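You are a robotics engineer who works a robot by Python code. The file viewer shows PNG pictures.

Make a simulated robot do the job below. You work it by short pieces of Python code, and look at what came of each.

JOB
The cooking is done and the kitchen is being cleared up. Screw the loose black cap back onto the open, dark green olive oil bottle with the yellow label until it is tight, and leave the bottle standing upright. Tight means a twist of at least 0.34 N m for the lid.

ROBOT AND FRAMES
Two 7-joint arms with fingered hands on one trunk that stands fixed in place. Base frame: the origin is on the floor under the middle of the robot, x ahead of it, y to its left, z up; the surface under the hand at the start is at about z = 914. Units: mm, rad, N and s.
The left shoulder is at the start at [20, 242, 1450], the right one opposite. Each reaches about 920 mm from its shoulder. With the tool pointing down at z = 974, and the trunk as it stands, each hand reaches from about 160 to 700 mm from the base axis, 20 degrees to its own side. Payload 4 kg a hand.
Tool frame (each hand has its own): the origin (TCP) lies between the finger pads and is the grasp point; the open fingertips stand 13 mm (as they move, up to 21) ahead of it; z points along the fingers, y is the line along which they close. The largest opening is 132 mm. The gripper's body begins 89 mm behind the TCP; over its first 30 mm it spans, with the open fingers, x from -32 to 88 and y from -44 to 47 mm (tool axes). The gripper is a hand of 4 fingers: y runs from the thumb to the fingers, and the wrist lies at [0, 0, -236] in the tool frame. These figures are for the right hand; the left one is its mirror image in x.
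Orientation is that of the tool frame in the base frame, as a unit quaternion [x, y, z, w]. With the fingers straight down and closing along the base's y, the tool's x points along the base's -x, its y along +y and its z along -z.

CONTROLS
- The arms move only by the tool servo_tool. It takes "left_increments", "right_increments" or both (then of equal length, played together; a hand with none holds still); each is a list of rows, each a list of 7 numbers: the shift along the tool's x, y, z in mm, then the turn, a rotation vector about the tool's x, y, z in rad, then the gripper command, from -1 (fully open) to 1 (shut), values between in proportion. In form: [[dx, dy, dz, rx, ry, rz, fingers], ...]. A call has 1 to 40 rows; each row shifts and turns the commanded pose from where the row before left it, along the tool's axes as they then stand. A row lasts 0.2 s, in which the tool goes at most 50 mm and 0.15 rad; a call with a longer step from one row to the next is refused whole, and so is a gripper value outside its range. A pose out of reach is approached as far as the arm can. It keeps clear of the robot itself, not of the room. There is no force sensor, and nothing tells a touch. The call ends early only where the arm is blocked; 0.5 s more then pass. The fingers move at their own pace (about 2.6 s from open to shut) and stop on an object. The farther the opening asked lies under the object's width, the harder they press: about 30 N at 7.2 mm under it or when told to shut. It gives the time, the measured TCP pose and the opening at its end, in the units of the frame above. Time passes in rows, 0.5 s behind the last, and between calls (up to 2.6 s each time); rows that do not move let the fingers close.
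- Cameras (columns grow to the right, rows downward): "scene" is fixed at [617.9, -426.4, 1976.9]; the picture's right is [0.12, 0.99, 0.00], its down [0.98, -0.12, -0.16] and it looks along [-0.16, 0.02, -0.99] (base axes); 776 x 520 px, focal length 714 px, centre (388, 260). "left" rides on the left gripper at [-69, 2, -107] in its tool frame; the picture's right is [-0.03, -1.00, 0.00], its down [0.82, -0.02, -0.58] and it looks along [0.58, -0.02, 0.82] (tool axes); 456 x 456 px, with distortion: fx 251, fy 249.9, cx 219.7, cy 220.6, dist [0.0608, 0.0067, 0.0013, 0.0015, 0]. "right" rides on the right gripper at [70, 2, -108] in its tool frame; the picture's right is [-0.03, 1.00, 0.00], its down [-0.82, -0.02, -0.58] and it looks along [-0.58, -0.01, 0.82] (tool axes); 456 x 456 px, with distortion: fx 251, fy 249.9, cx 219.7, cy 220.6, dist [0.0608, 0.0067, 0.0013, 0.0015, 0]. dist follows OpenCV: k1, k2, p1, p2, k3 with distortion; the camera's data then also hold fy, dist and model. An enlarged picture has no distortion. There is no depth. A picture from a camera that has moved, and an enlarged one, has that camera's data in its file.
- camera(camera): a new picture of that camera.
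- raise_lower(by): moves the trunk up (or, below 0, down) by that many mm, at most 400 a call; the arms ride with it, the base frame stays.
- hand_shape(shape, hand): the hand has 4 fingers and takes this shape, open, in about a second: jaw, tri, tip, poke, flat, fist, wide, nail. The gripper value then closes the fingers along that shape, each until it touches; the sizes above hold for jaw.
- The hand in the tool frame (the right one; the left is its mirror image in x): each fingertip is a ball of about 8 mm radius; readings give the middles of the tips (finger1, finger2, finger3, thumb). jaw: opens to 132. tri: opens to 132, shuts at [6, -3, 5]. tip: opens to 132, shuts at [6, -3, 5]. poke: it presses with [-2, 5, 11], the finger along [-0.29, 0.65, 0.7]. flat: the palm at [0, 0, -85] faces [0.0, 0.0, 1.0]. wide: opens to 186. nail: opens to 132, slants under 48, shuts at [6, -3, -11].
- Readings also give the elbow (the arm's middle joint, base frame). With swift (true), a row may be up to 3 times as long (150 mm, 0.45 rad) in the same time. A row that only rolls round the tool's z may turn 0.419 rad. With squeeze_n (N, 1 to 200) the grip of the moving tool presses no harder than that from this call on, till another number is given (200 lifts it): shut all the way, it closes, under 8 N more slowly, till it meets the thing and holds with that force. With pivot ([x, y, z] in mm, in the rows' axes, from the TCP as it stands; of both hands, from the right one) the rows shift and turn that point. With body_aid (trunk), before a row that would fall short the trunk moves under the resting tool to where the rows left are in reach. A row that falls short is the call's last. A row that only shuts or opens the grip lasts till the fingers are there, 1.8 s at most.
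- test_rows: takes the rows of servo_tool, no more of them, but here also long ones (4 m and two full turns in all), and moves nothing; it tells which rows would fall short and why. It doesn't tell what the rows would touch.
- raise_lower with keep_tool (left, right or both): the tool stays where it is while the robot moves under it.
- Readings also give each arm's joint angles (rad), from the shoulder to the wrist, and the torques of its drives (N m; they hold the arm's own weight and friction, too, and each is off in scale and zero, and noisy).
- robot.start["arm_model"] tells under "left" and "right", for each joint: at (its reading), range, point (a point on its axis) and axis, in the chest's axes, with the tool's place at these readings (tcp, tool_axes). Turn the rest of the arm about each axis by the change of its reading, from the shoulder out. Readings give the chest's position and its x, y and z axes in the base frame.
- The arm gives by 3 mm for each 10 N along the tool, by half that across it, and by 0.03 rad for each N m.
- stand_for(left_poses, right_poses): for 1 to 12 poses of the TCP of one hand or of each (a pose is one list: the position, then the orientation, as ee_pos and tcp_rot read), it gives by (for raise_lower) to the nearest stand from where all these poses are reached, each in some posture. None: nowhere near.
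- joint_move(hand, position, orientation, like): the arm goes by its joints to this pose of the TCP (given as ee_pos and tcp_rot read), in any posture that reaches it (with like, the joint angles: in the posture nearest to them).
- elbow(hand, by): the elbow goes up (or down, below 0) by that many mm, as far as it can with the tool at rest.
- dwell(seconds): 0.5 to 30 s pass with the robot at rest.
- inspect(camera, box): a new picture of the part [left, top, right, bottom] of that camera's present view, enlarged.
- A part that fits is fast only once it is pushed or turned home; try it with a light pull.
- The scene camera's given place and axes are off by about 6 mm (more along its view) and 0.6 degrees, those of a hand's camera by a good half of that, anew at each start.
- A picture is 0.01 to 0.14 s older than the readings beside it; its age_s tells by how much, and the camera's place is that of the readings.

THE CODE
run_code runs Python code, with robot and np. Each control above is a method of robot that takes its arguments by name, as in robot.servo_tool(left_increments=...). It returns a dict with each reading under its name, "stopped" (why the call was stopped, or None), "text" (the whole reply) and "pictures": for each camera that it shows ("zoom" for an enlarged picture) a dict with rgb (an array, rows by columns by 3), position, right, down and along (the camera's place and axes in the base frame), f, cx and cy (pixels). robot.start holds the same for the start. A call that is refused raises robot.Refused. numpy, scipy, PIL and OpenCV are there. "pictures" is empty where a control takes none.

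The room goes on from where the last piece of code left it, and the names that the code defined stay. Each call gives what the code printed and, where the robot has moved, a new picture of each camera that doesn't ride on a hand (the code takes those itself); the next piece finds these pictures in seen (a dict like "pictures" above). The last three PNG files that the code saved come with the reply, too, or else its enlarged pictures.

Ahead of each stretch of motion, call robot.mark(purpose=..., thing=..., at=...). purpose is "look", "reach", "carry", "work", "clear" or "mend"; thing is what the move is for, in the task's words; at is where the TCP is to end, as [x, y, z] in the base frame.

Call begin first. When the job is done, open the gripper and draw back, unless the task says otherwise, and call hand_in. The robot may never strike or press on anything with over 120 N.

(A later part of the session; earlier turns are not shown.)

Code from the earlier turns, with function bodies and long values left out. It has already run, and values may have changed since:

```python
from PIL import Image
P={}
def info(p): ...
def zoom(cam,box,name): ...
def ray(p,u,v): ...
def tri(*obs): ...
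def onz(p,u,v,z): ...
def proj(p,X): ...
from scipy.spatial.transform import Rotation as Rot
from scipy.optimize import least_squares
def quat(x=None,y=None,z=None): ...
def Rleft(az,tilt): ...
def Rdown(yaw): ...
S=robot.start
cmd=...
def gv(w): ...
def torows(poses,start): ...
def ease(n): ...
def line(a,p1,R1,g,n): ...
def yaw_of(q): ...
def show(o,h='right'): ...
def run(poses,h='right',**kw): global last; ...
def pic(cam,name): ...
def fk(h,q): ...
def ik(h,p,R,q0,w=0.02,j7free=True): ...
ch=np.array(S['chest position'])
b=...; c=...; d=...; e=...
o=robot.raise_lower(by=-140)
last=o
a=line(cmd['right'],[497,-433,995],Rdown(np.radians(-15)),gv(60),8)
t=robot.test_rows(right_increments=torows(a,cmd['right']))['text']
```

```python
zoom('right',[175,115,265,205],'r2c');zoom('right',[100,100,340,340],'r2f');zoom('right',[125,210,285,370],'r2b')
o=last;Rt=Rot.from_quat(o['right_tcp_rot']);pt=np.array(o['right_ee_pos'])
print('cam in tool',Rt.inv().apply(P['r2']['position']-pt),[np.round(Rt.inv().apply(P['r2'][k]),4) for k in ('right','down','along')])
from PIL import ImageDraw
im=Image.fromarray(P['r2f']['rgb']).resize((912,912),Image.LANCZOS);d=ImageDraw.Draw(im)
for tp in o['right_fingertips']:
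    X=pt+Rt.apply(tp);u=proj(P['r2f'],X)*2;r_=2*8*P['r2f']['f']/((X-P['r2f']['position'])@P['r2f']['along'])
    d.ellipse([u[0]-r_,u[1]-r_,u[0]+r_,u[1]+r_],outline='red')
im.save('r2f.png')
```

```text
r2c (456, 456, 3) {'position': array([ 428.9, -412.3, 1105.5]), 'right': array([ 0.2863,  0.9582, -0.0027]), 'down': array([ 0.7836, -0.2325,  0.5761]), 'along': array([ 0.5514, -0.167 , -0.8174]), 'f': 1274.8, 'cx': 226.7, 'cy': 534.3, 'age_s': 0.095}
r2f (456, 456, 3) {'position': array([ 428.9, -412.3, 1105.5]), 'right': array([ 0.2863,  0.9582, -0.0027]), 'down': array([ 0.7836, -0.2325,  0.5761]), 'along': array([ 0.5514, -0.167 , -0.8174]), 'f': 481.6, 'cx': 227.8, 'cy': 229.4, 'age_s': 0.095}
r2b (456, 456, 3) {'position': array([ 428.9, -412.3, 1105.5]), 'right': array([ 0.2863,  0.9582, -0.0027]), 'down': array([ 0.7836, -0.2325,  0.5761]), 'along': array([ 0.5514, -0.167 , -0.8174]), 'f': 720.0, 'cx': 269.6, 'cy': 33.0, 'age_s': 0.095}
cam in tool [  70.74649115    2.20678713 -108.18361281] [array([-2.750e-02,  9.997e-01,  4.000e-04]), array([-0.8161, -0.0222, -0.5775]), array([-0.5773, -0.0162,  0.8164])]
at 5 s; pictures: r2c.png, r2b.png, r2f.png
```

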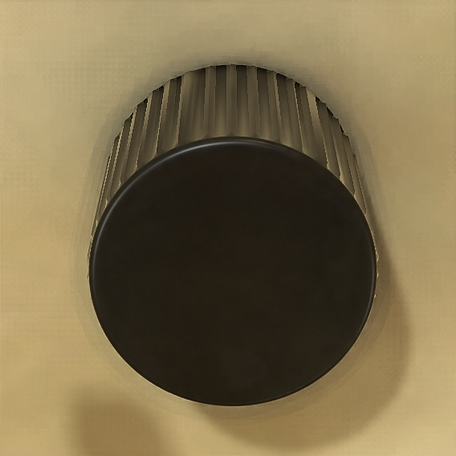

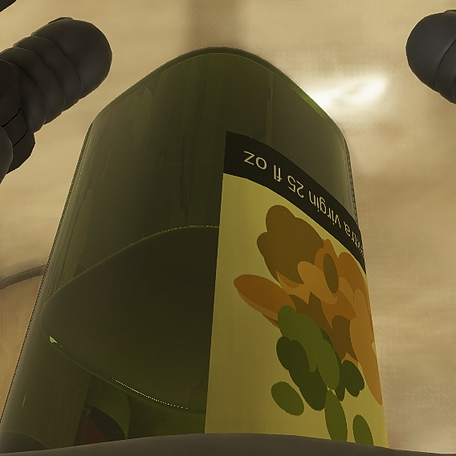

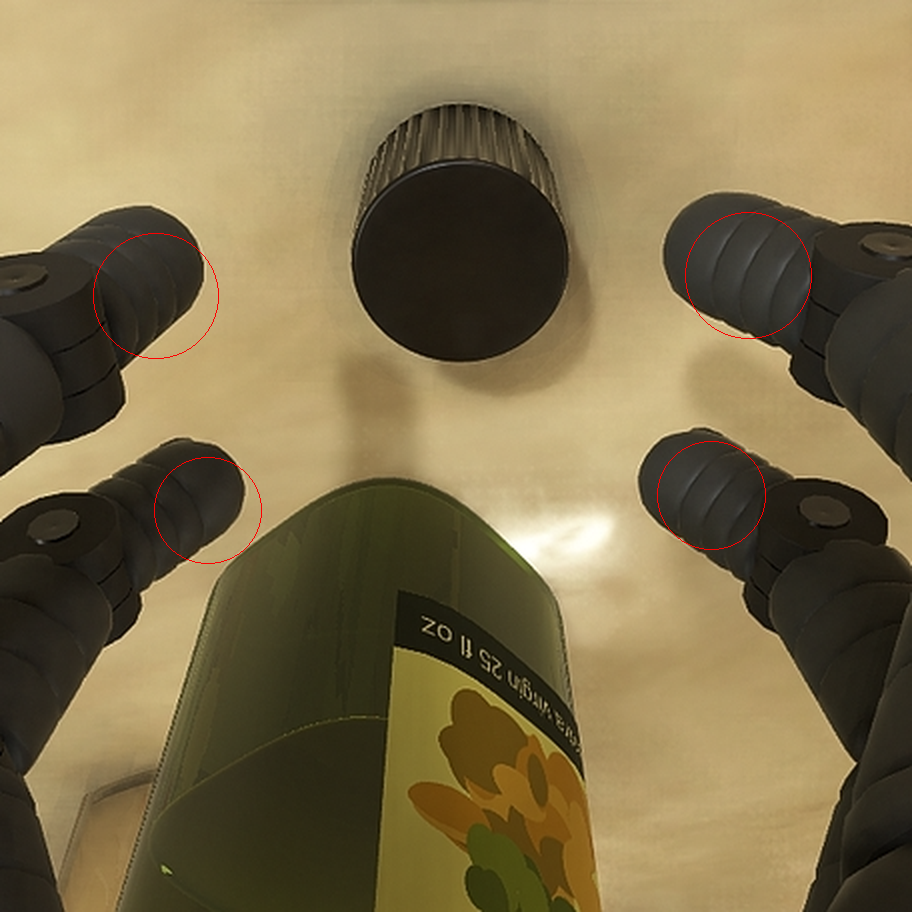

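```python
from scipy import ndimage as ndi
def corr(p,e):
    # e: shift (camera axes, mm) and turn (camera axes, rad)
    B=np.array([p['right'],p['down'],p['along']]).T
    U,_,Vt=np.linalg.svd(B);B=U@Vt
    B2=B@Rot.from_rotvec(e[3:]).as_matrix();q=dict(p);q['position']=p['position']+B@e[:3]
    q['right'],q['down'],q['along']=B2.T;return q
def circ(c,r,th): return np.array(c)+r*np.c_[np.cos(th),np.sin(th),0*th]
def edges(p,pts_uv,nrm,w,sign=0,sig=0.8):
    g=ndi.gaussian_filter(p['rgb'].astype(float).mean(2),sig);out=[]
    s=np.arange(-w,w+.01,.25)
    for u,n in zip(pts_uv,nrm):
        v=ndi.map_coordinates(g,[u[1]+s*n[1],u[0]+s*n[0]],order=1);d=np.gradient(v)
        d=np.abs(d) if sign==0 else d*sign
        out.append(u+s[np.argmax(d)]*n)
    return np.array(out)
def ell(c,a,b,t0,t1,n=14):
    t=np.radians(np.linspace(t0,t1,n));u=np.c_[c[0]+a*np.cos(t),c[1]+b*np.sin(t)];nn=np.c_[np.cos(t)/a,np.sin(t)/b];return u,nn/np.linalg.norm(nn,axis=1)[:,None]
def cres(p,uv,c,r):
    # pixel-like residual (mrad) of edge points to a level circle
    out=[]
    for u in uv:
        X=onz(p,u[0],u[1],c[2]);d=X[:2]-c[:2];Y=np.r_[c[:2]+d/np.linalg.norm(d)*r,c[2]]
        o,dr=ray(p,*u);tn=np.array([-d[1],d[0],0]);nn=np.cross(dr,tn);nn/=np.linalg.norm(nn)
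        out.append(1000*((Y-o)@nn)/np.linalg.norm(Y-o))
    return np.array(out)
E={}
E['r2c_top']=edges(P['r2c'],*ell((233.5,271),144,134.5,10,170),6,1)
E['r2c_top2']=edges(P['r2c'],*ell((233.5,271),144,134.5,215,325),5,1)
E['r2c_bot']=edges(P['r2c'],*ell((232,180),124,115,215,325),8,1)
E['rc_top']=edges(P['r_c'],*ell((215.3,250.7),55.7,52.7,10,170),4,1)
E['rc_top2']=edges(P['r_c'],*ell((215.3,250.7),55.7,52.7,215,325),3,1)
E['rc_bot']=edges(P['r_c'],*ell((219,216),53,51,215,325),4,1)
E['r1_top']=edges(P['r1'],*ell((195.5,186.5),12,11.5,10,170),2.5,1,0.5)
E['r1_bot']=edges(P['r1'],*ell((197,179),11,10.5,215,325),2.5,1,0.5)
E['sc_top']=edges(P['s_c'],*ell((390.5,239.5),116,115,190,350),4,1)
E['sc_top2']=edges(P['s_c'],*ell((390.5,239.5),116,115,30,150),3,1)
tipsobs=[((18,37.8,5),(727,254)),((-18,37.8,5),(692,483)),((-18,-37.8,5),(191,492)),((18,-37.8,5),(142,268))]
rd2=last
def res1(x,verbose=False):
    e=x[:6];c=x[6:9];r,zb=x[9],x[10];out=[]
    for k,n in (('r2c','r2c'),('rc','r_c'),('r1','r1')):
        p=corr(P[n],e);w={'r2c':1.5,'rc':1.0,'r1':2}[k]*3
        for s in ('_top','_top2'):
            if k+s in E: out.append(cres(p,E[k+s],c,r)/w)
        out.append(cres(p,E[k+'_bot'],np.r_[c[:2],zb],r+0.3)/w)
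    p=corr(P['r2f'],e);Rt=Rot.from_quat(rd2['right_tcp_rot'])
    for tp,u in tipsobs: out.append((proj(p,np.array(rd2['right_ee_pos'])+Rt.apply(tp))*2-u)/4)
    out.append(e[:3]/3);out.append(e[3:]/0.005);out.append([(zb-914)/2])
    if verbose: print([np.round(np.abs(o).mean(),2) for o in out])
    return np.concatenate(out)
s=least_squares(res1,np.r_[np.zeros(6),497,-433,942,19.5,914],x_scale=np.r_[1,1,1,.002,.002,.002,1,1,1,1,1]);res1(s.x,True)
print(np.round(s.x,4),np.round(np.sqrt(np.diag(np.linalg.inv(s.jac.T@s.jac))),3));eR=s.x[:6];cap=s.x[6:]
p=corr(P['r2'],eR);print('cam in tool',Rt.inv().apply(p['position']-pt))
```

```text
[np.float64(0.22), np.float64(0.17), np.float64(0.13), np.float64(0.03), np.float64(0.31), np.float64(0.28), np.float64(0.74), np.float64(0.73), np.float64(0.23), np.float64(0.47), np.float64(0.19), np.float64(0.21), np.float64(0.67), np.float64(0.63), np.float64(0.8)]
[ 1.480200e+00  3.283600e+00 -1.302300e+00  1.700000e-03  5.900000e-03
 -1.800000e-03  5.001177e+02 -4.307357e+02  9.458645e+02  1.948250e+01
  9.124012e+02] [3.460e-01 3.230e-01 8.420e-01 1.000e-03 2.000e-03 4.000e-03 8.020e-01
 4.250e-01 1.787e+00 2.550e-01 1.726e+00]
cam in tool [  68.77776557    3.63457841 -111.14242546]
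at 5 s; pictures: none, as the robot has not moved
```

```python
robot.mark(purpose='reach',thing='black cap',at=[500,-431,938])
off=np.array(last['right_ee_pos'])-cmd['right'][0];print(off)
a=line(cmd['right'],np.array([500.1,-430.7,938])-off,Rdown(np.radians(-15)),gv(50),4)
a+= [(a[-1][0],a[-1][1],gv(50)),(a[-1][0],a[-1][1],1.0)]
t=robot.test_rows(right_increments=torows(a,cmd['right']))['text'];print(t)
if t.startswith('every'):
    run(a);pic('right','r3');zoom('right',[150,150,290,290],'r3c');P['r3c']['rd']=last
```

```text
[-0.6  0.   2.2]
every row is in reach
right fingertips at the last pose, as now bent (base frame): [[493.0, -389.0, 932.0], [528.0, -399.0, 932.0], [508.0, -472.0, 932.0], [473.0, -463.0, 932.0]]
t 7.9 stopped None pos [498.9, -430.1, 937.6] yaw -15.17 z [-0.0042 -0.0015 -1.    ] open 19.7
 tips [[18.2, 17.1, 4.3], [-18.5, 18.0, 3.5], [-17.3, -15.1, 4.1], [19.0, -14.0, 4.4]]
 q [-1.058, 2.417, 0.267, 1.555, -0.972, 0.71, 2.128] tau [15.52, 3.97, 3.68, -2.7, 0.04, 0.0, 0.05] elbow [279.4, -471.1, 1415.3] chest [5.7, -0.1, 1309.5]
r3c (456, 456, 3) {'position': array([ 432.6, -410.5, 1044.9]), 'right': array([ 0.2843,  0.9588, -0.0026]), 'down': array([ 0.7842, -0.231 ,  0.5759]), 'along': array([ 0.5515, -0.1658, -0.8175]), 'f': 818.0, 'cx': 227.3, 'cy': 230.0, 'age_s': 0.094}
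at 8 s; pictures: scene, r3.png, r3c.png
```

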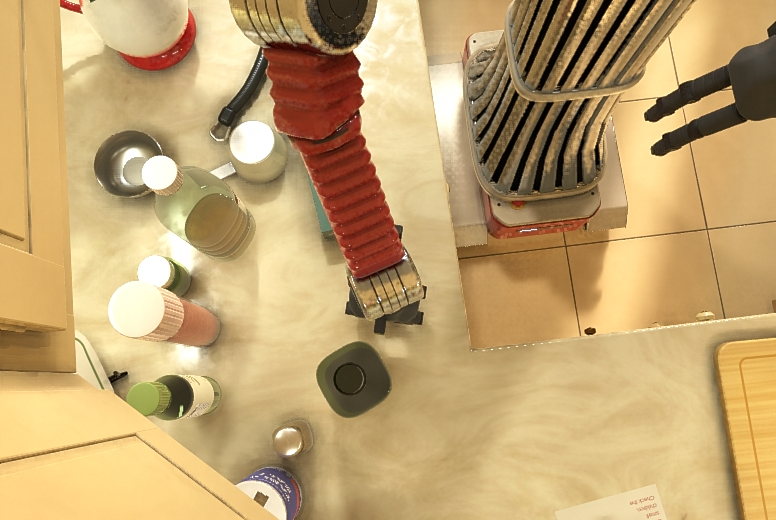

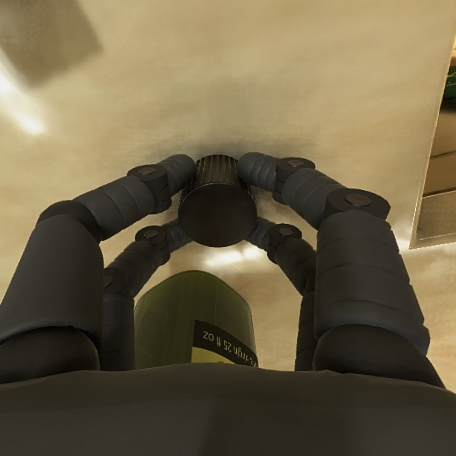

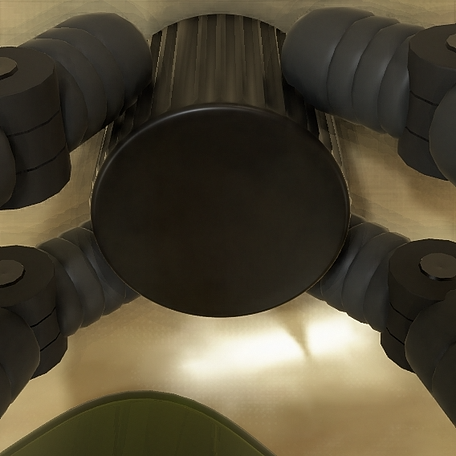

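```python
pc=corr(P['r_n'],eR)
# scene camera: shift it so that the cap agrees
X=onz(P['s_c'],390.5,239.5,cap[2]);dS=np.r_[cap[:2]-X[:2],0];print('scene offset at cap',dS)
sb=dict(P['s_b']);sb['position']=sb['position']+dS*0.85
print('mouth',tri((sb,338.5,270),(pc,161,281)),'collar',tri((sb,341.3,268.7),(pc,191,150)))
robot.mark(purpose='carry',thing='black cap',at=[500,-431,1262])
p0=cmd['right'][0];R0=cmd['right'][1]
zs=[8,30,70,118,166,214,260,298,318,324]
a=[(p0+np.array([0,0,z_]),R0,1.0) for z_ in zs]
t=robot.test_rows(right_increments=torows(a,cmd['right']))['text'];print(t)
if t.startswith('every'):
    run(a);pic('right','r4');zoom('right',[150,150,290,290],'r4c');P['r4c']['rd']=last
```

```text
scene offset at cap [-11.5912879  -14.85342063   0.        ]
mouth (array([ 604.82307337, -480.64795589, 1206.49804784]), [0.7, 0.7]) collar (array([ 604.67263508, -481.40549108, 1171.11426297]), [0.0, 0.0])
every row is in reach
right fingertips at the last pose, as now bent (base frame): [[487.0, -410.0, 1257.0], [522.0, -418.0, 1257.0], [514.0, -450.0, 1257.0], [478.0, -439.0, 1257.0]]
t 10.4 stopped None pos [501.5, -430.0, 1261.5] yaw -14.95 z [ 0.  0. -1.] open 17.3
 tips [[17.8, 17.0, 3.9], [-18.2, 16.0, 4.1], [-18.1, -13.9, 4.2], [20.1, -11.9, 4.0]]
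 q [-0.492, 2.367, 0.421, 1.473, -0.869, 1.435, 2.059] tau [12.66, 8.99, 5.37, -3.92, 0.03, 0.01, 0.04] elbow [179.0, -482.3, 1524.1] chest [5.8, 0.3, 1308.5]
r4c (456, 456, 3) {'position': array([ 434.7, -411. , 1367.9]), 'right': array([ 2.831e-01,  9.591e-01, -3.000e-04]), 'down': array([ 0.782 , -0.2306,  0.579 ]), 'along': array([ 0.5553, -0.1641, -0.8153]), 'f': 818.0, 'cx': 227.3, 'cy': 230.0, 'age_s': 0.096}
at 10 s; pictures: scene, r4.png, r4c.png
```

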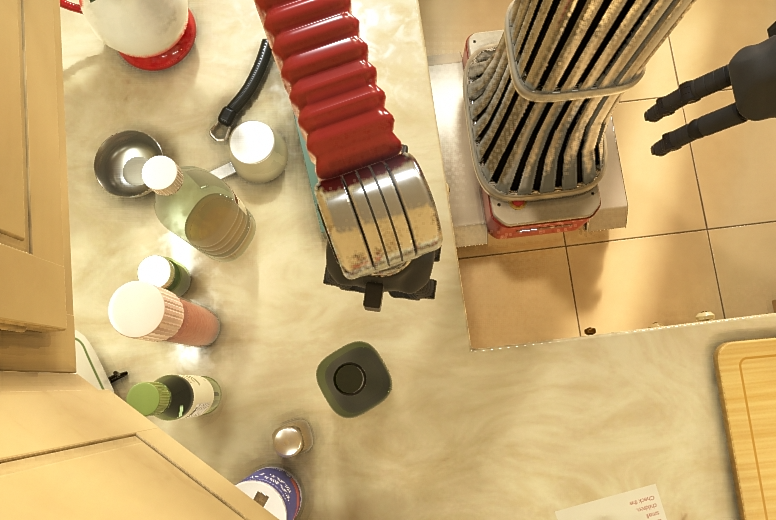

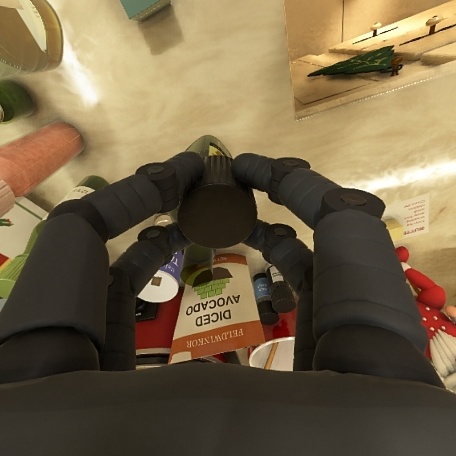

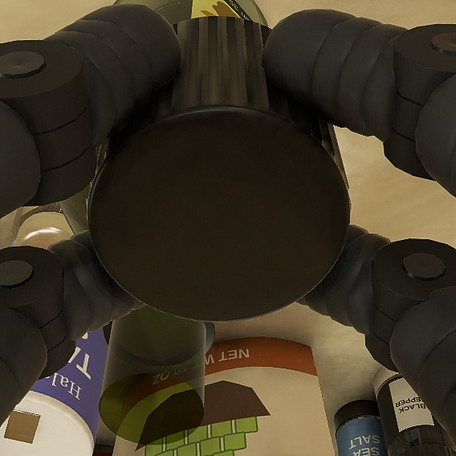

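```python
zoom('right',[170,235,230,295],'r4n');P['r4n']['rd']=last
def up(name,k=2,gam=0.6):
    a=(P[name]['rgb']/255.)**gam;im=Image.fromarray((a*255).astype('uint8'));im=im.resize((im.width*k,im.height*k),Image.LANCZOS);return im
up('r4n').save('r4n.png');up('r4c').save('r4c.png');up('r_n').save('r_n.png')
```

```text
r4n (456, 456, 3) {'position': array([ 434.7, -411. , 1367.9]), 'right': array([ 2.831e-01,  9.591e-01, -3.000e-04]), 'down': array([ 0.782 , -0.2306,  0.579 ]), 'along': array([ 0.5553, -0.1641, -0.8153]), 'f': 1912.2, 'cx': 377.7, 'cy': -109.5, 'age_s': 0.096}
at 10 s; pictures: r4n.png, r4c.png, r_n.png
```

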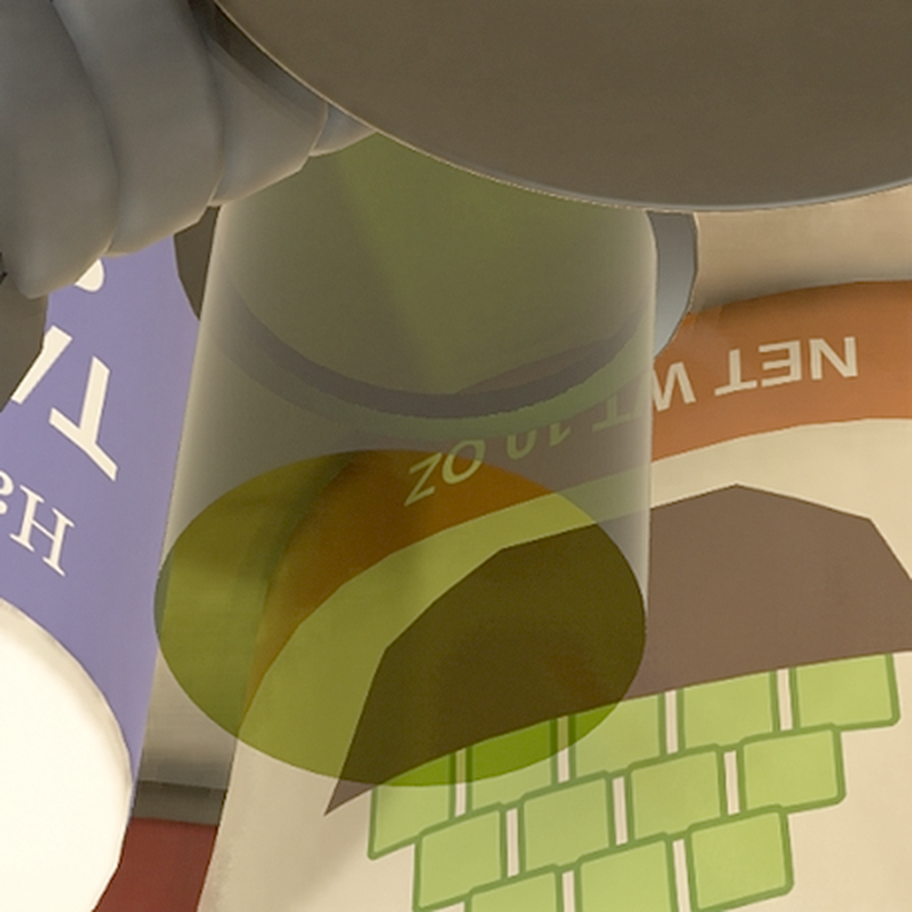

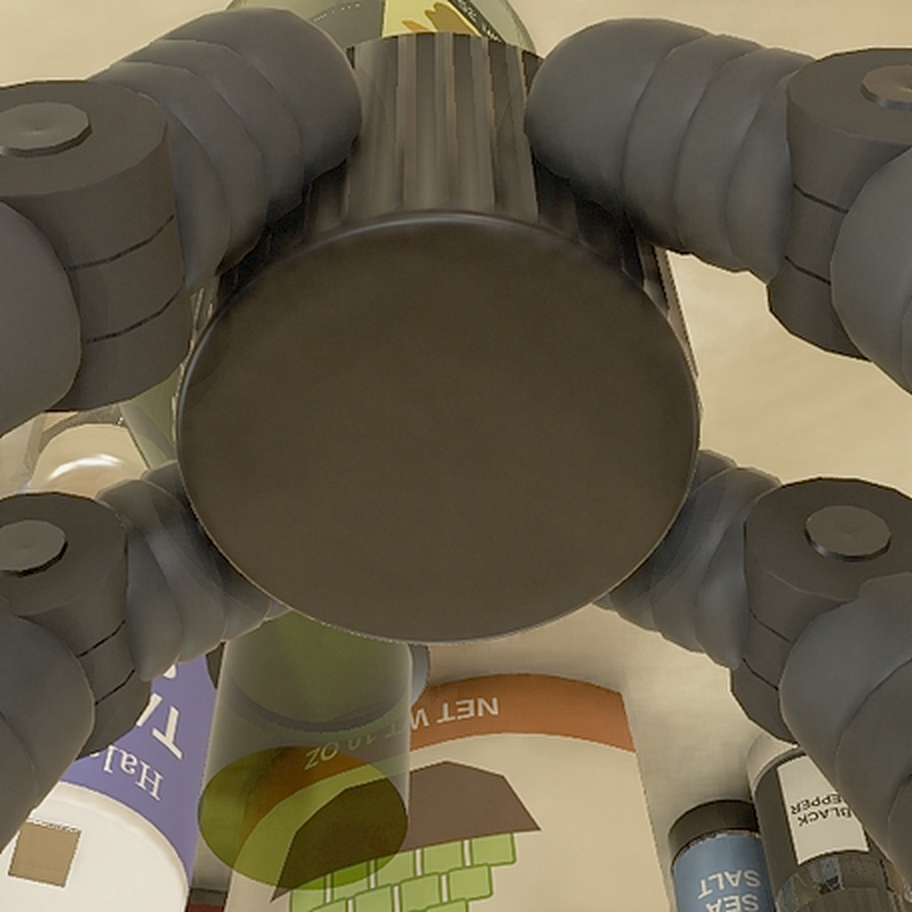

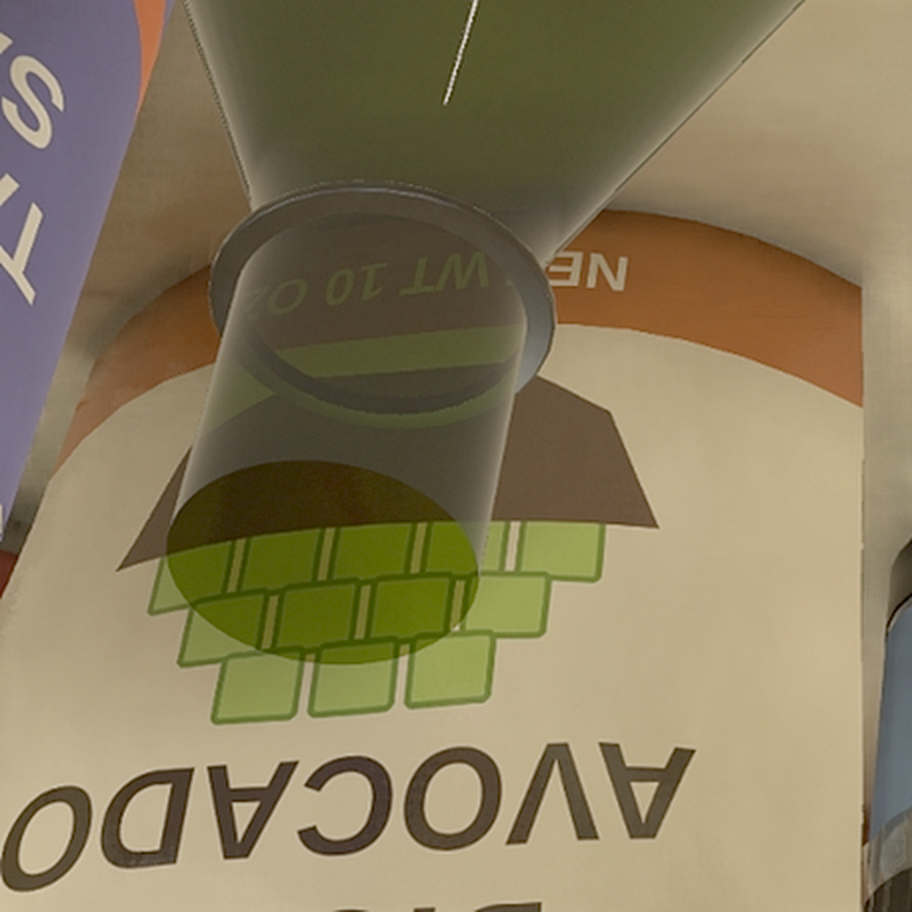

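```python
def cedges(p,pts_uv,nrm,w,sig=0.8):
    g=[ndi.gaussian_filter((p['rgb'][...,i]/255.)**0.5,sig) for i in range(3)];out=[];s=np.arange(-w,w+.01,.25)
    for u,n in zip(pts_uv,nrm):
        d=sum(np.gradient(ndi.map_coordinates(c,[u[1]+s*n[1],u[0]+s*n[0]],order=1))**2 for c in g)
        out.append(u+s[np.argmax(d)]*n)
    return np.array(out)
def rell(c,a,b,rot,t0=0,t1=345,n=24):
    u,nn=ell((0,0),a,b,t0,t1,n);c_,s_=np.cos(np.radians(rot)),np.sin(np.radians(rot));M=np.array([[c_,-s_],[s_,c_]]);return u@M.T+c,nn@M.T
E['r4n']=cedges(P['r4n'],*rell((200.3,308.6),123.5,83.5,6),3)
E['rn']=cedges(P['r_n'],*rell((161,280.7),78.7,49.5,10),2.5)
E['r4c_top']=np.r_[edges(P['r4c'],*ell((219,213),130,107.5,55,125,8),3,1),edges(P['r4c'],*ell((219,213),130,107.5,-12,6,4),3,1),edges(P['r4c'],*ell((219,213),130,107.5,176,186,3),3,1),edges(P['r4c'],*ell((219,213),130,107.5,240,300,8),3,1)]
E['r4c_bot']=np.array([(357,45),(400,35),(440,32),(480,37),(525,50)])/2.-.25
E['r3c_top']=np.r_[edges(P['r3c'],*ell((220.5,210),129.5,107,55,125,8),3,1),edges(P['r3c'],*ell((220.5,210),129.5,107,-12,3,4),3,1),edges(P['r3c'],*ell((220.5,210),129.5,107,176,186,3),3,1),edges(P['r3c'],*ell((220.5,210),129.5,107,240,300,8),3,1)]
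E['r3c_bot']=edges(P['r3c'],*ell((220,100),105,86.5,240,300,8),4,1)
def dots(name,*Es):
    im=up(name);d=ImageDraw.Draw(im)
    for e in Es:
        for u in e: x,y=2*u+.5;d.ellipse([x-2,y-2,x+2,y+2],fill='red')
    im.save(name+'.png')
dots('r4n',E['r4n']);dots('r4c',E['r4c_top'],E['r4c_bot']);dots('r3c',E['r3c_top'],E['r3c_bot'])
def res2(x,verbose=False):
    e=x[:6];m=x[11:14];rm=x[14];out=[res1(x[:11])]
    out.append(cres(corr(P['r4n'],e),E['r4n'],m,rm)/3);out.append(cres(corr(P['r_n'],e),E['rn'],m,rm)/3)
    c3=np.r_[x[15:17],x[8]];p=corr(P['r3c'],e)
    out.append(cres(p,E['r3c_top'],c3,x[9])/6);out.append(cres(p,E['r3c_bot'],np.r_[c3[:2],x[10]],x[9]+.3)/6)
    c4=x[17:20];p=corr(P['r4c'],e)
    out.append(cres(p,E['r4c_top'],c4,x[9])/6);out.append(cres(p,E['r4c_bot'],c4-[0,0,x[8]-x[10]],x[9]+.3)/6)
    if verbose: print([np.round(np.abs(o).mean(),2) for o in out])
    return np.concatenate(out)
s2=least_squares(res2,np.r_[s.x,605,-481,1206,15,500,-430,501,-430,1270],x_scale=np.r_[1,1,1,.002,.002,.002,np.ones(14)],loss='soft_l1');res2(s2.x,True)
np.set_printoptions(suppress=True,linewidth=160)
print(np.round(s2.x,4));print(np.round(np.sqrt(np.diag(np.linalg.inv(s2.jac.T@s2.jac))),3))
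Rt=Rot.from_quat(last['right_tcp_rot']);print('cap top in tool',Rt.inv().apply(s2.x[17:20]-last['right_ee_pos']),'h',s2.x[8]-s2.x[10])
```

```text
[np.float64(0.33), np.float64(0.08), np.float64(0.11), np.float64(0.05), np.float64(0.06), np.float64(0.16), np.float64(0.22)]
[   1.4296    3.3178   -1.2528    0.002     0.0064   -0.0024  500.1898 -430.708   945.6483   19.5507  912.6954  602.3366 -480.203  1208.5628   15.0924
  501.5166 -430.0656  503.9374 -430.534  1269.988 ]
[0.348 0.345 0.876 0.001 0.002 0.004 0.76  0.431 1.502 0.226 1.797 3.502 1.668 3.47  0.329 0.951 0.463 0.969 0.469 1.514]
cap top in tool [-2.49269769  0.11273507 -8.48800619] h 32.95283905152246
at 10 s; pictures: r4n.png, r4c.png, r3c.png
```

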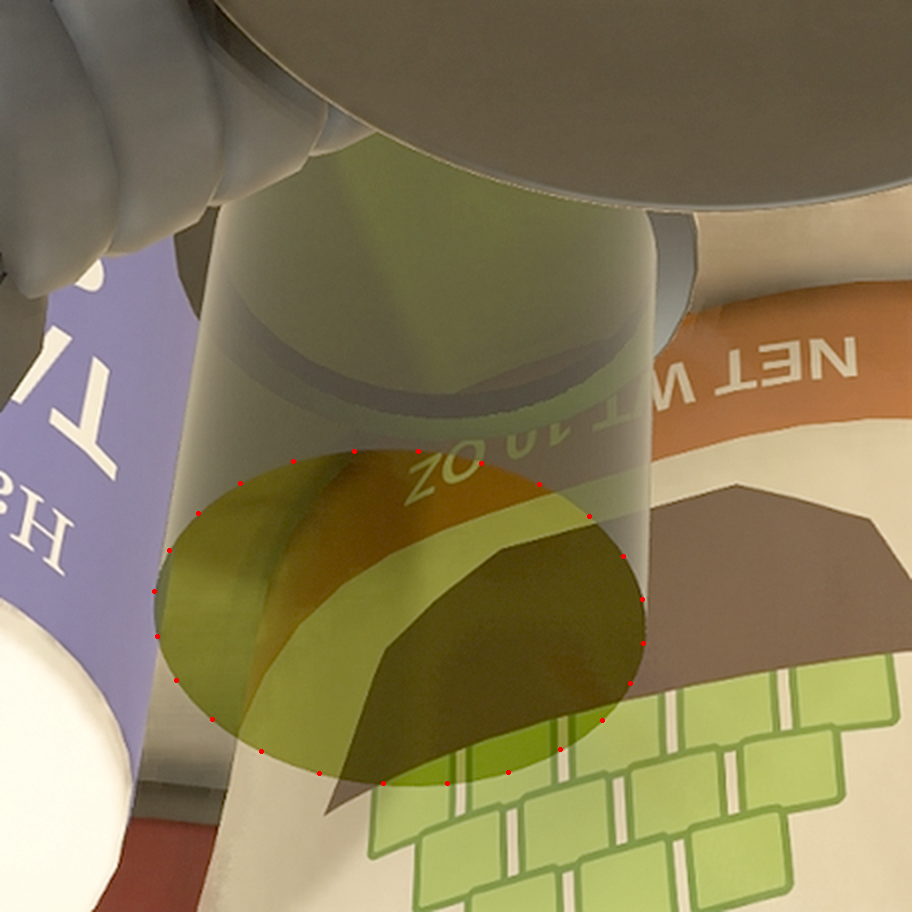

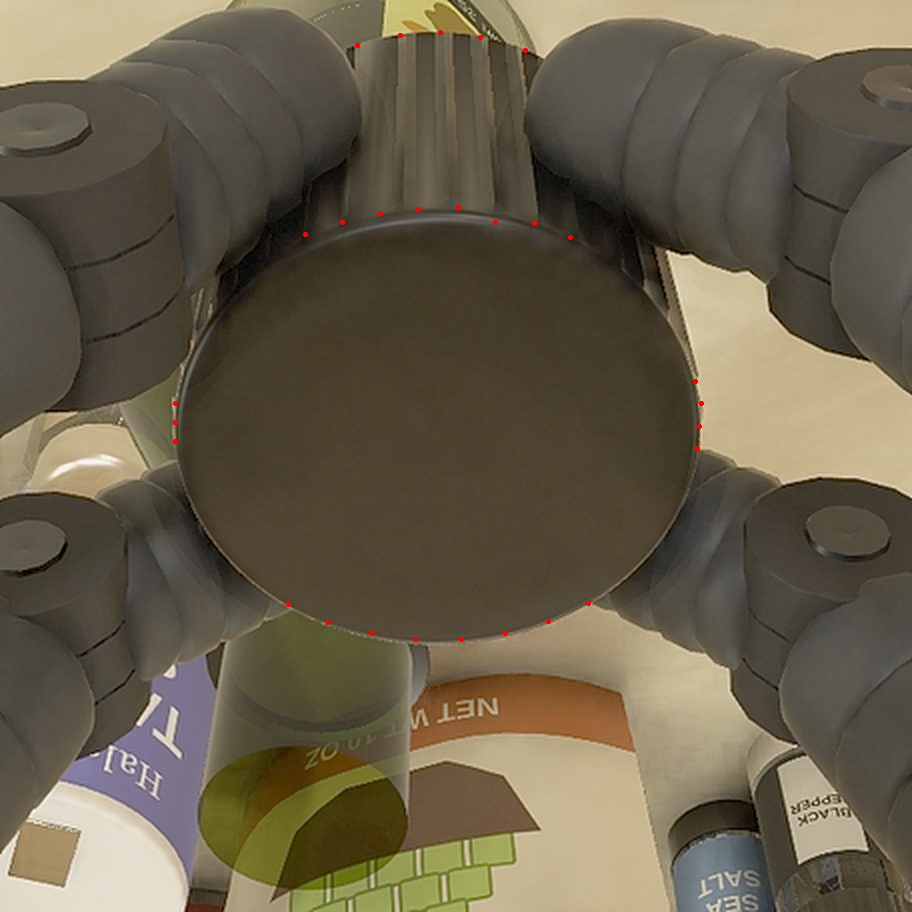

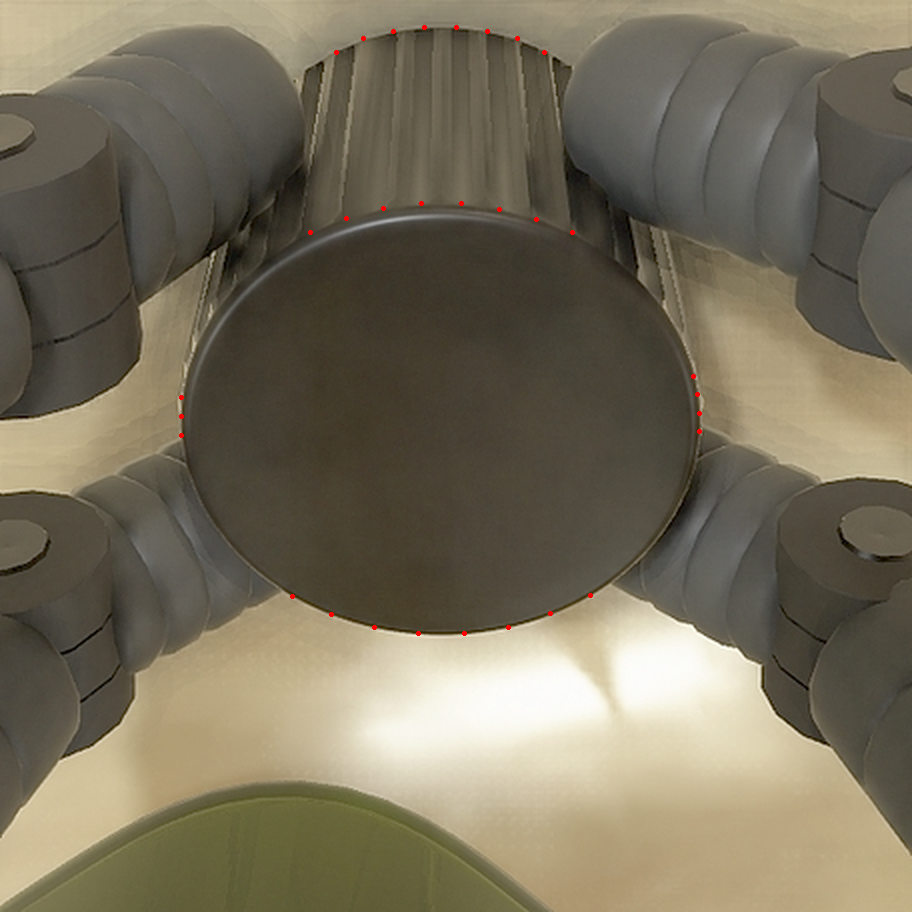

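```python
robot.mark(purpose='carry',thing='black cap',at=[602,-480,1245])
off=np.array(last['right_ee_pos'])-cmd['right'][0];print(off)
def sweep(p0,y0,p1,y1,n,g=1.0):
    return [(np.array(p0)+(np.array(p1)-p0)*s_,Rdown(np.radians(y0+(y1-y0)*k)),g) for s_,k in zip(ease(n),np.arange(1,n+1)/n)]
a=sweep(cmd['right'][0],-15,np.array([568,-463,1262])-off,163,21)
b=sweep(a[-1][0],163,np.array([602,-480,1245])-off,250,11)
t=robot.test_rows(right_increments=torows(a+b,cmd['right']))['text'];print(t)
if t.startswith('every'):
    run(a);pic('right','r5');u=proj(corr(P['r5'],s2.x[:6]),[602.3,-480.2,1208.5]);print(u)
    u=np.round(u).astype(int);zoom('right',[int(u[0]-45),int(u[1]-45),int(u[0]+45),int(u[1]+45)],'r5n');P['r5n']['rd']=last;up('r5n').save('r5n.png')
    zoom('right',[150,150,290,290],'r5c');P['r5c']['rd']=last
```

```text
[0.8 0.7 1.7]
every row is in reach
right fingertips at the last pose, as now bent (base frame): [[622.0, -469.0, 1241.0], [610.0, -503.0, 1241.0], [581.0, -493.0, 1240.0], [596.0, -458.0, 1240.0]]
t 15.1 stopped None pos [567.2, -464.3, 1262.0] yaw 163.20 z [-0.0003 -0.002  -1.    ] open 17.1
 tips [[17.8, 17.0, 3.9], [-18.2, 16.0, 4.1], [-18.1, -13.9, 4.2], [18.3, -12.1, 4.3]]
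 q [-0.871, 2.335, 0.89, 1.084, -1.105, 1.653, -1.14] tau [15.77, 6.83, 5.41, -2.77, 0.13, 0.08, 0.01] elbow [240.3, -482.8, 1458.8] chest [6.0, 0.6, 1308.4]
[224.57196697 100.67872425]
r5n (456, 456, 3) {'position': array([ 632.3, -484.9, 1368.2]), 'right': array([-0.3128, -0.9499, -0.0006]), 'down': array([-0.7758,  0.2551,  0.5771]), 'along': array([-0.5479,  0.181 , -0.8167]), 'f': 1281.6, 'cx': 201.5, 'cy': 830.0, 'age_s': 0.099}
r5c (456, 456, 3) {'position': array([ 632.3, -484.9, 1368.2]), 'right': array([-0.3128, -0.9499, -0.0006]), 'down': array([-0.7758,  0.2551,  0.5771]), 'along': array([-0.5479,  0.181 , -0.8167]), 'f': 818.0, 'cx': 227.3, 'cy': 230.0, 'age_s': 0.099}
at 15 s; pictures: scene, r5.png, r5n.png, r5c.png
```

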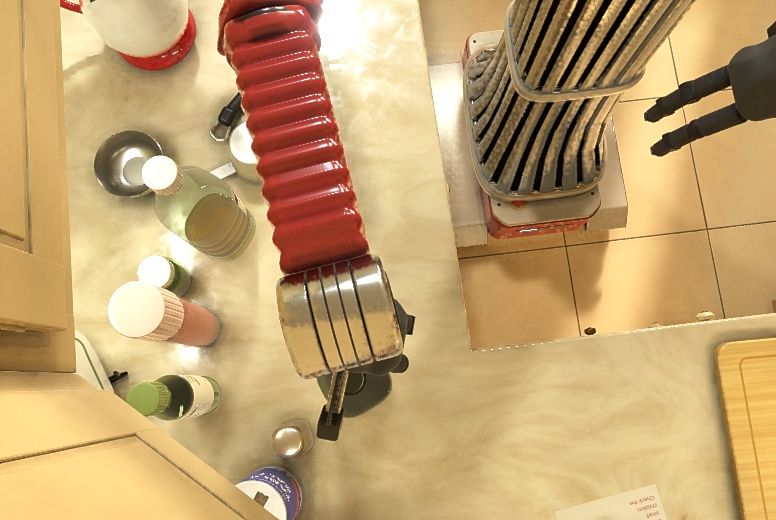

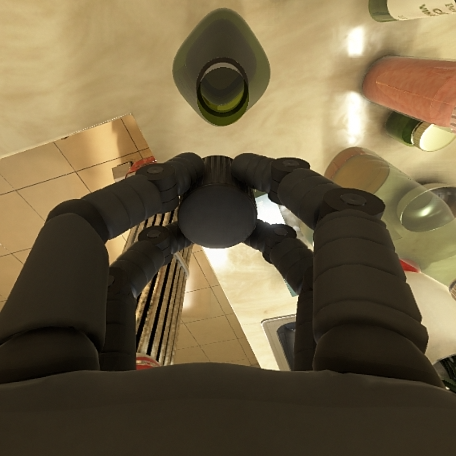

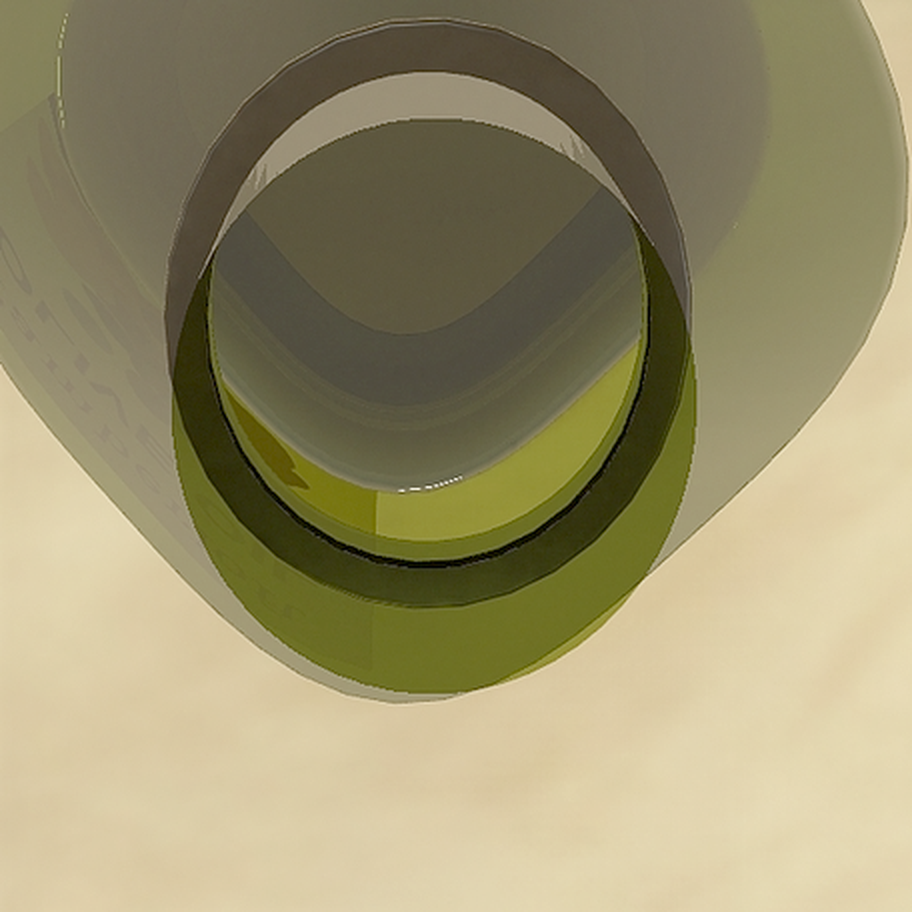

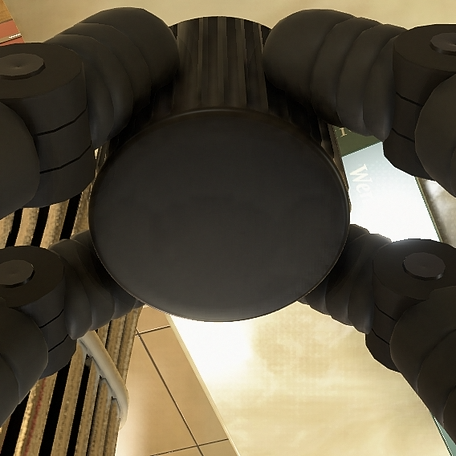

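```python
E['r5n']=np.r_[cedges(P['r5n'],*ell((217,202.5),131.2,143.7,-5,185,14),3),cedges(P['r5n'],*ell((217,202.5),131.2,143.7,230,310,10),3)]
E['r5col']=cedges(P['r5n'],*ell((213.8,157),131.5,147,185,355,14),3)
E['rncol']=np.array([(213,285),(232,238),(290,200),(370,189),(450,206),(515,248),(550,305),(548,350)])/2.-.25
dots('r5n',E['r5n'],E['r5col']);dots('r_n',E['rn'],E['rncol'])
def res3(x,verbose=False):
    e=x[:6];m=x[11:14];out=[res2(x[:20],verbose)]
    out.append(cres(corr(P['r5n'],e),E['r5n'],m,x[14])/3)
    out.append(cres(corr(P['r5n'],e),E['r5col'],np.r_[m[:2],x[20]],x[21])/4)
    out.append(cres(corr(P['r_n'],e),E['rncol'],np.r_[m[:2],x[20]],x[21])/4)
    if verbose: print([np.round(np.abs(o).mean(),2) for o in out])
    return np.concatenate(out)
s3=least_squares(res3,np.r_[s2.x,1172,18.5],x_scale=np.r_[1,1,1,.002,.002,.002,np.ones(16)],loss='soft_l1');res3(s3.x,True)
print(np.round(s3.x,4));print(np.round(np.sqrt(np.diag(np.linalg.inv(s3.jac.T@s3.jac))),3))
rd=P['r4c']['rd'];Rt=Rot.from_quat(rd['right_tcp_rot']);capT=Rt.inv().apply(s3.x[17:20]-rd['right_ee_pos']);print('cap top in tool',capT,'h',s3.x[8]-s3.x[10])
eR=s3.x[:6];M=s3.x[11:14]
```

```text
[np.float64(0.35), np.float64(0.15), np.float64(0.09), np.float64(0.05), np.float64(0.06), np.float64(0.16), np.float64(0.22)]
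[np.float64(0.24), np.float64(0.09), np.float64(0.09), np.float64(0.08)]
[   1.8236    3.2743   -1.0204    0.0017    0.0067   -0.003   500.4213 -430.2972  945.5194   19.5423  912.6086  603.4152 -479.9398 1207.6929   15.209
  501.716  -429.67    504.1449 -430.14   1269.8442 1174.1026   18.1552]
[0.299 0.349 1.059 0.001 0.001 0.003 0.789 0.357 1.563 0.229 1.846 0.43  0.32  0.634 0.119 0.972 0.402 0.992 0.409 1.579 1.352 0.244]
cap top in tool [-2.59154104  0.5469354  -8.34421716] h 32.91076031710372
at 15 s; pictures: r5n.png, r_n.png
```

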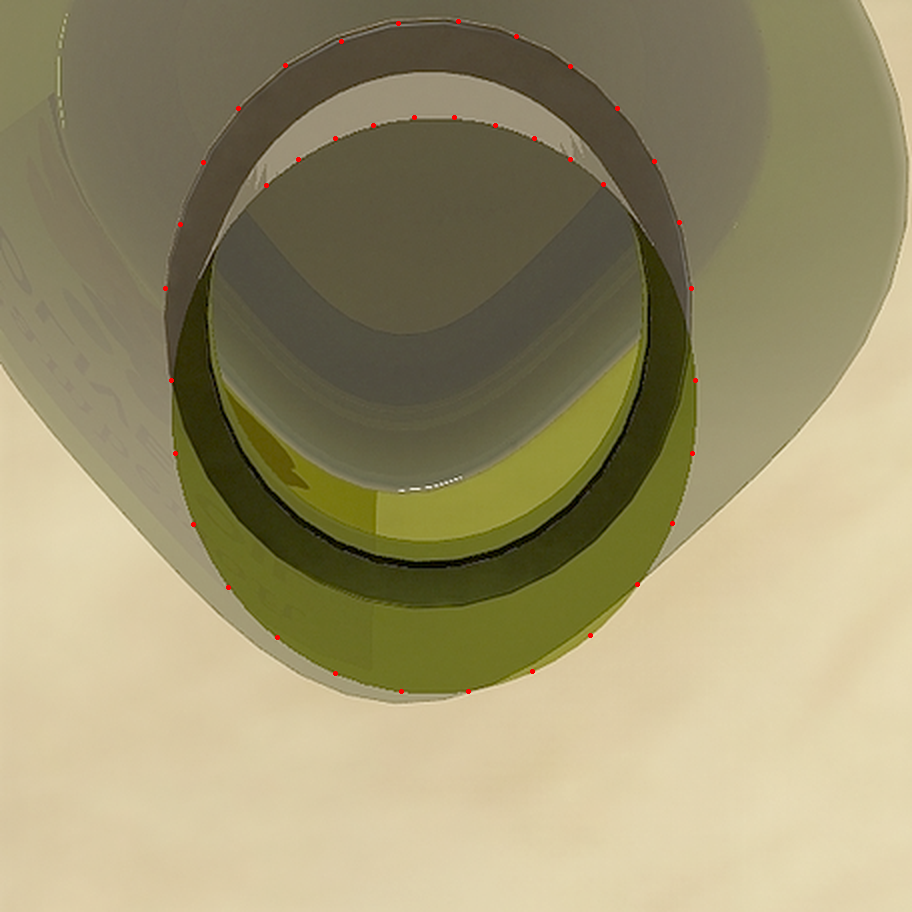

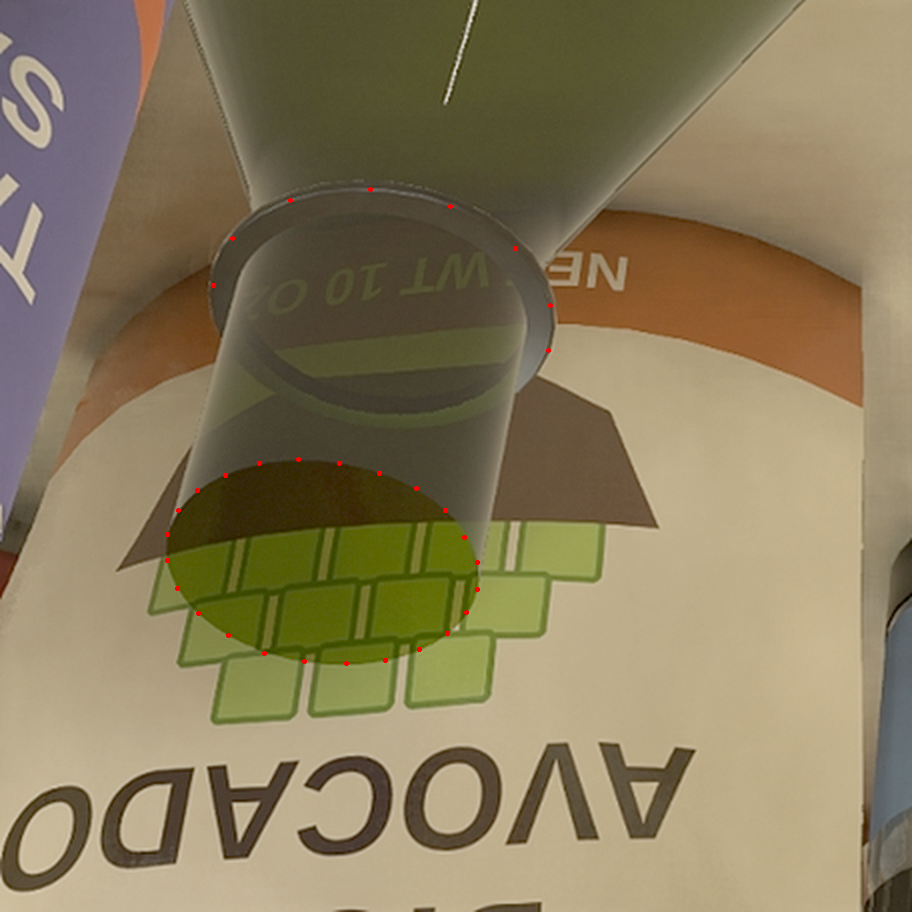

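```python
P['r0']['rd']=S
L=[]
for n in ('r0','r1','r2','r3','r4','r5'):
    p=P[n];rd=p['rd'];Rt=Rot.from_quat(rd['right_tcp_rot']);v=Rt.inv().apply(p['position']-rd['right_ee_pos'])
    Rc=Rot.from_matrix(np.array([p['right'],p['down'],p['along']]).T);rv=(Rt.inv()*Rc)
    L.append((v,rv));print(n,np.round(v,1),np.round(rv.as_rotvec(),4))
vm=np.mean([l[0] for l in L],0);Rm=Rot.concatenate([l[1] for l in L]).mean();print(vm)
def tcp_cam(p):
    Rc=Rot.from_matrix(np.array([p['right'],p['down'],p['along']]).T);Rt=Rc*Rm.inv();return p['position']-Rt.apply(vm),Rt
for n in ('r0','r1','r2','r3','r4','r5'):
    a_,R_=tcp_cam(P[n]);print(n,np.round(a_,1),P[n]['rd']['right_ee_pos'],round(yaw_of(R_.as_quat()),2),np.round(R_.apply([0,0,1]),4))
print('cmd',cmd['right'][0])
for n,c in (('r3',np.r_[s3.x[15:17],s3.x[8]]),('r4',s3.x[17:20])):
    a_,R_=tcp_cam(P[n]);print(R_.inv().apply(c-a_))
im=up('r5c');d=ImageDraw.Draw(im);p=corr(P['r5c'],eR);a_,R_=tcp_cam(P['r5c'])
for tp in last['right_fingertips']:
    X=a_+R_.apply(tp);u=proj(p,X)*2;r_=2*8*p['f']/((X-p['position'])@p['along']);d.ellipse([u[0]-r_,u[1]-r_,u[0]+r_,u[1]+r_],outline='red')
im.save('r5c.png')
```

```text
r0 [  70.6    1.7 -107.3] [-0.4783 -0.4923  1.541 ]
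r1 [  71.3    1.1 -107.7] [-0.4764 -0.4903  1.539 ]
r2 [  70.7    2.2 -108.2] [-0.4769 -0.4908  1.5427]
r3 [  69.5    1.3 -107. ] [-0.4792 -0.4906  1.5387]
r4 [  69.4    1.1 -106.4] [-0.4787 -0.4918  1.5411]
r5 [  68.3    1.1 -106.2] [-0.4755 -0.4915  1.5397]
[  69.98623563    1.42037862 -107.13477258]
r0 [ 372.3 -389.6 1350.3] [372.8, -389.8, 1350.1] -0.16 [ 0.0011  0.0001 -1.    ]
r1 [ 370.2 -389.6 1210.1] [371.6, -389.3, 1209.6] -0.15 [-0.0012 -0.0005 -1.    ]
r2 [ 495.8 -432.1  998.2] [496.4, -433.0, 997.2] -15.18 [-0.0029 -0.001  -1.    ]
r3 [ 499.5 -430.2  937.6] [498.9, -430.1, 937.6] -15.07 [-0.0031 -0.0008 -1.    ]
r4 [ 502.1 -430.4 1260.8] [501.5, -430.0, 1261.5] -14.99 [ 0.0012  0.0003 -1.    ]
r5 [ 565.8 -463.4 1261. ] [567.2, -464.3, 1262.0] 163.23 [ 0.0012 -0.0007 -1.    ]
cmd [ 567.2 -463.7 1260.3]
[-2.01732007  1.0333328  -7.95638914]
[-1.94157912  0.83350088 -9.00262556]
at 15 s; pictures: r5c.png
```

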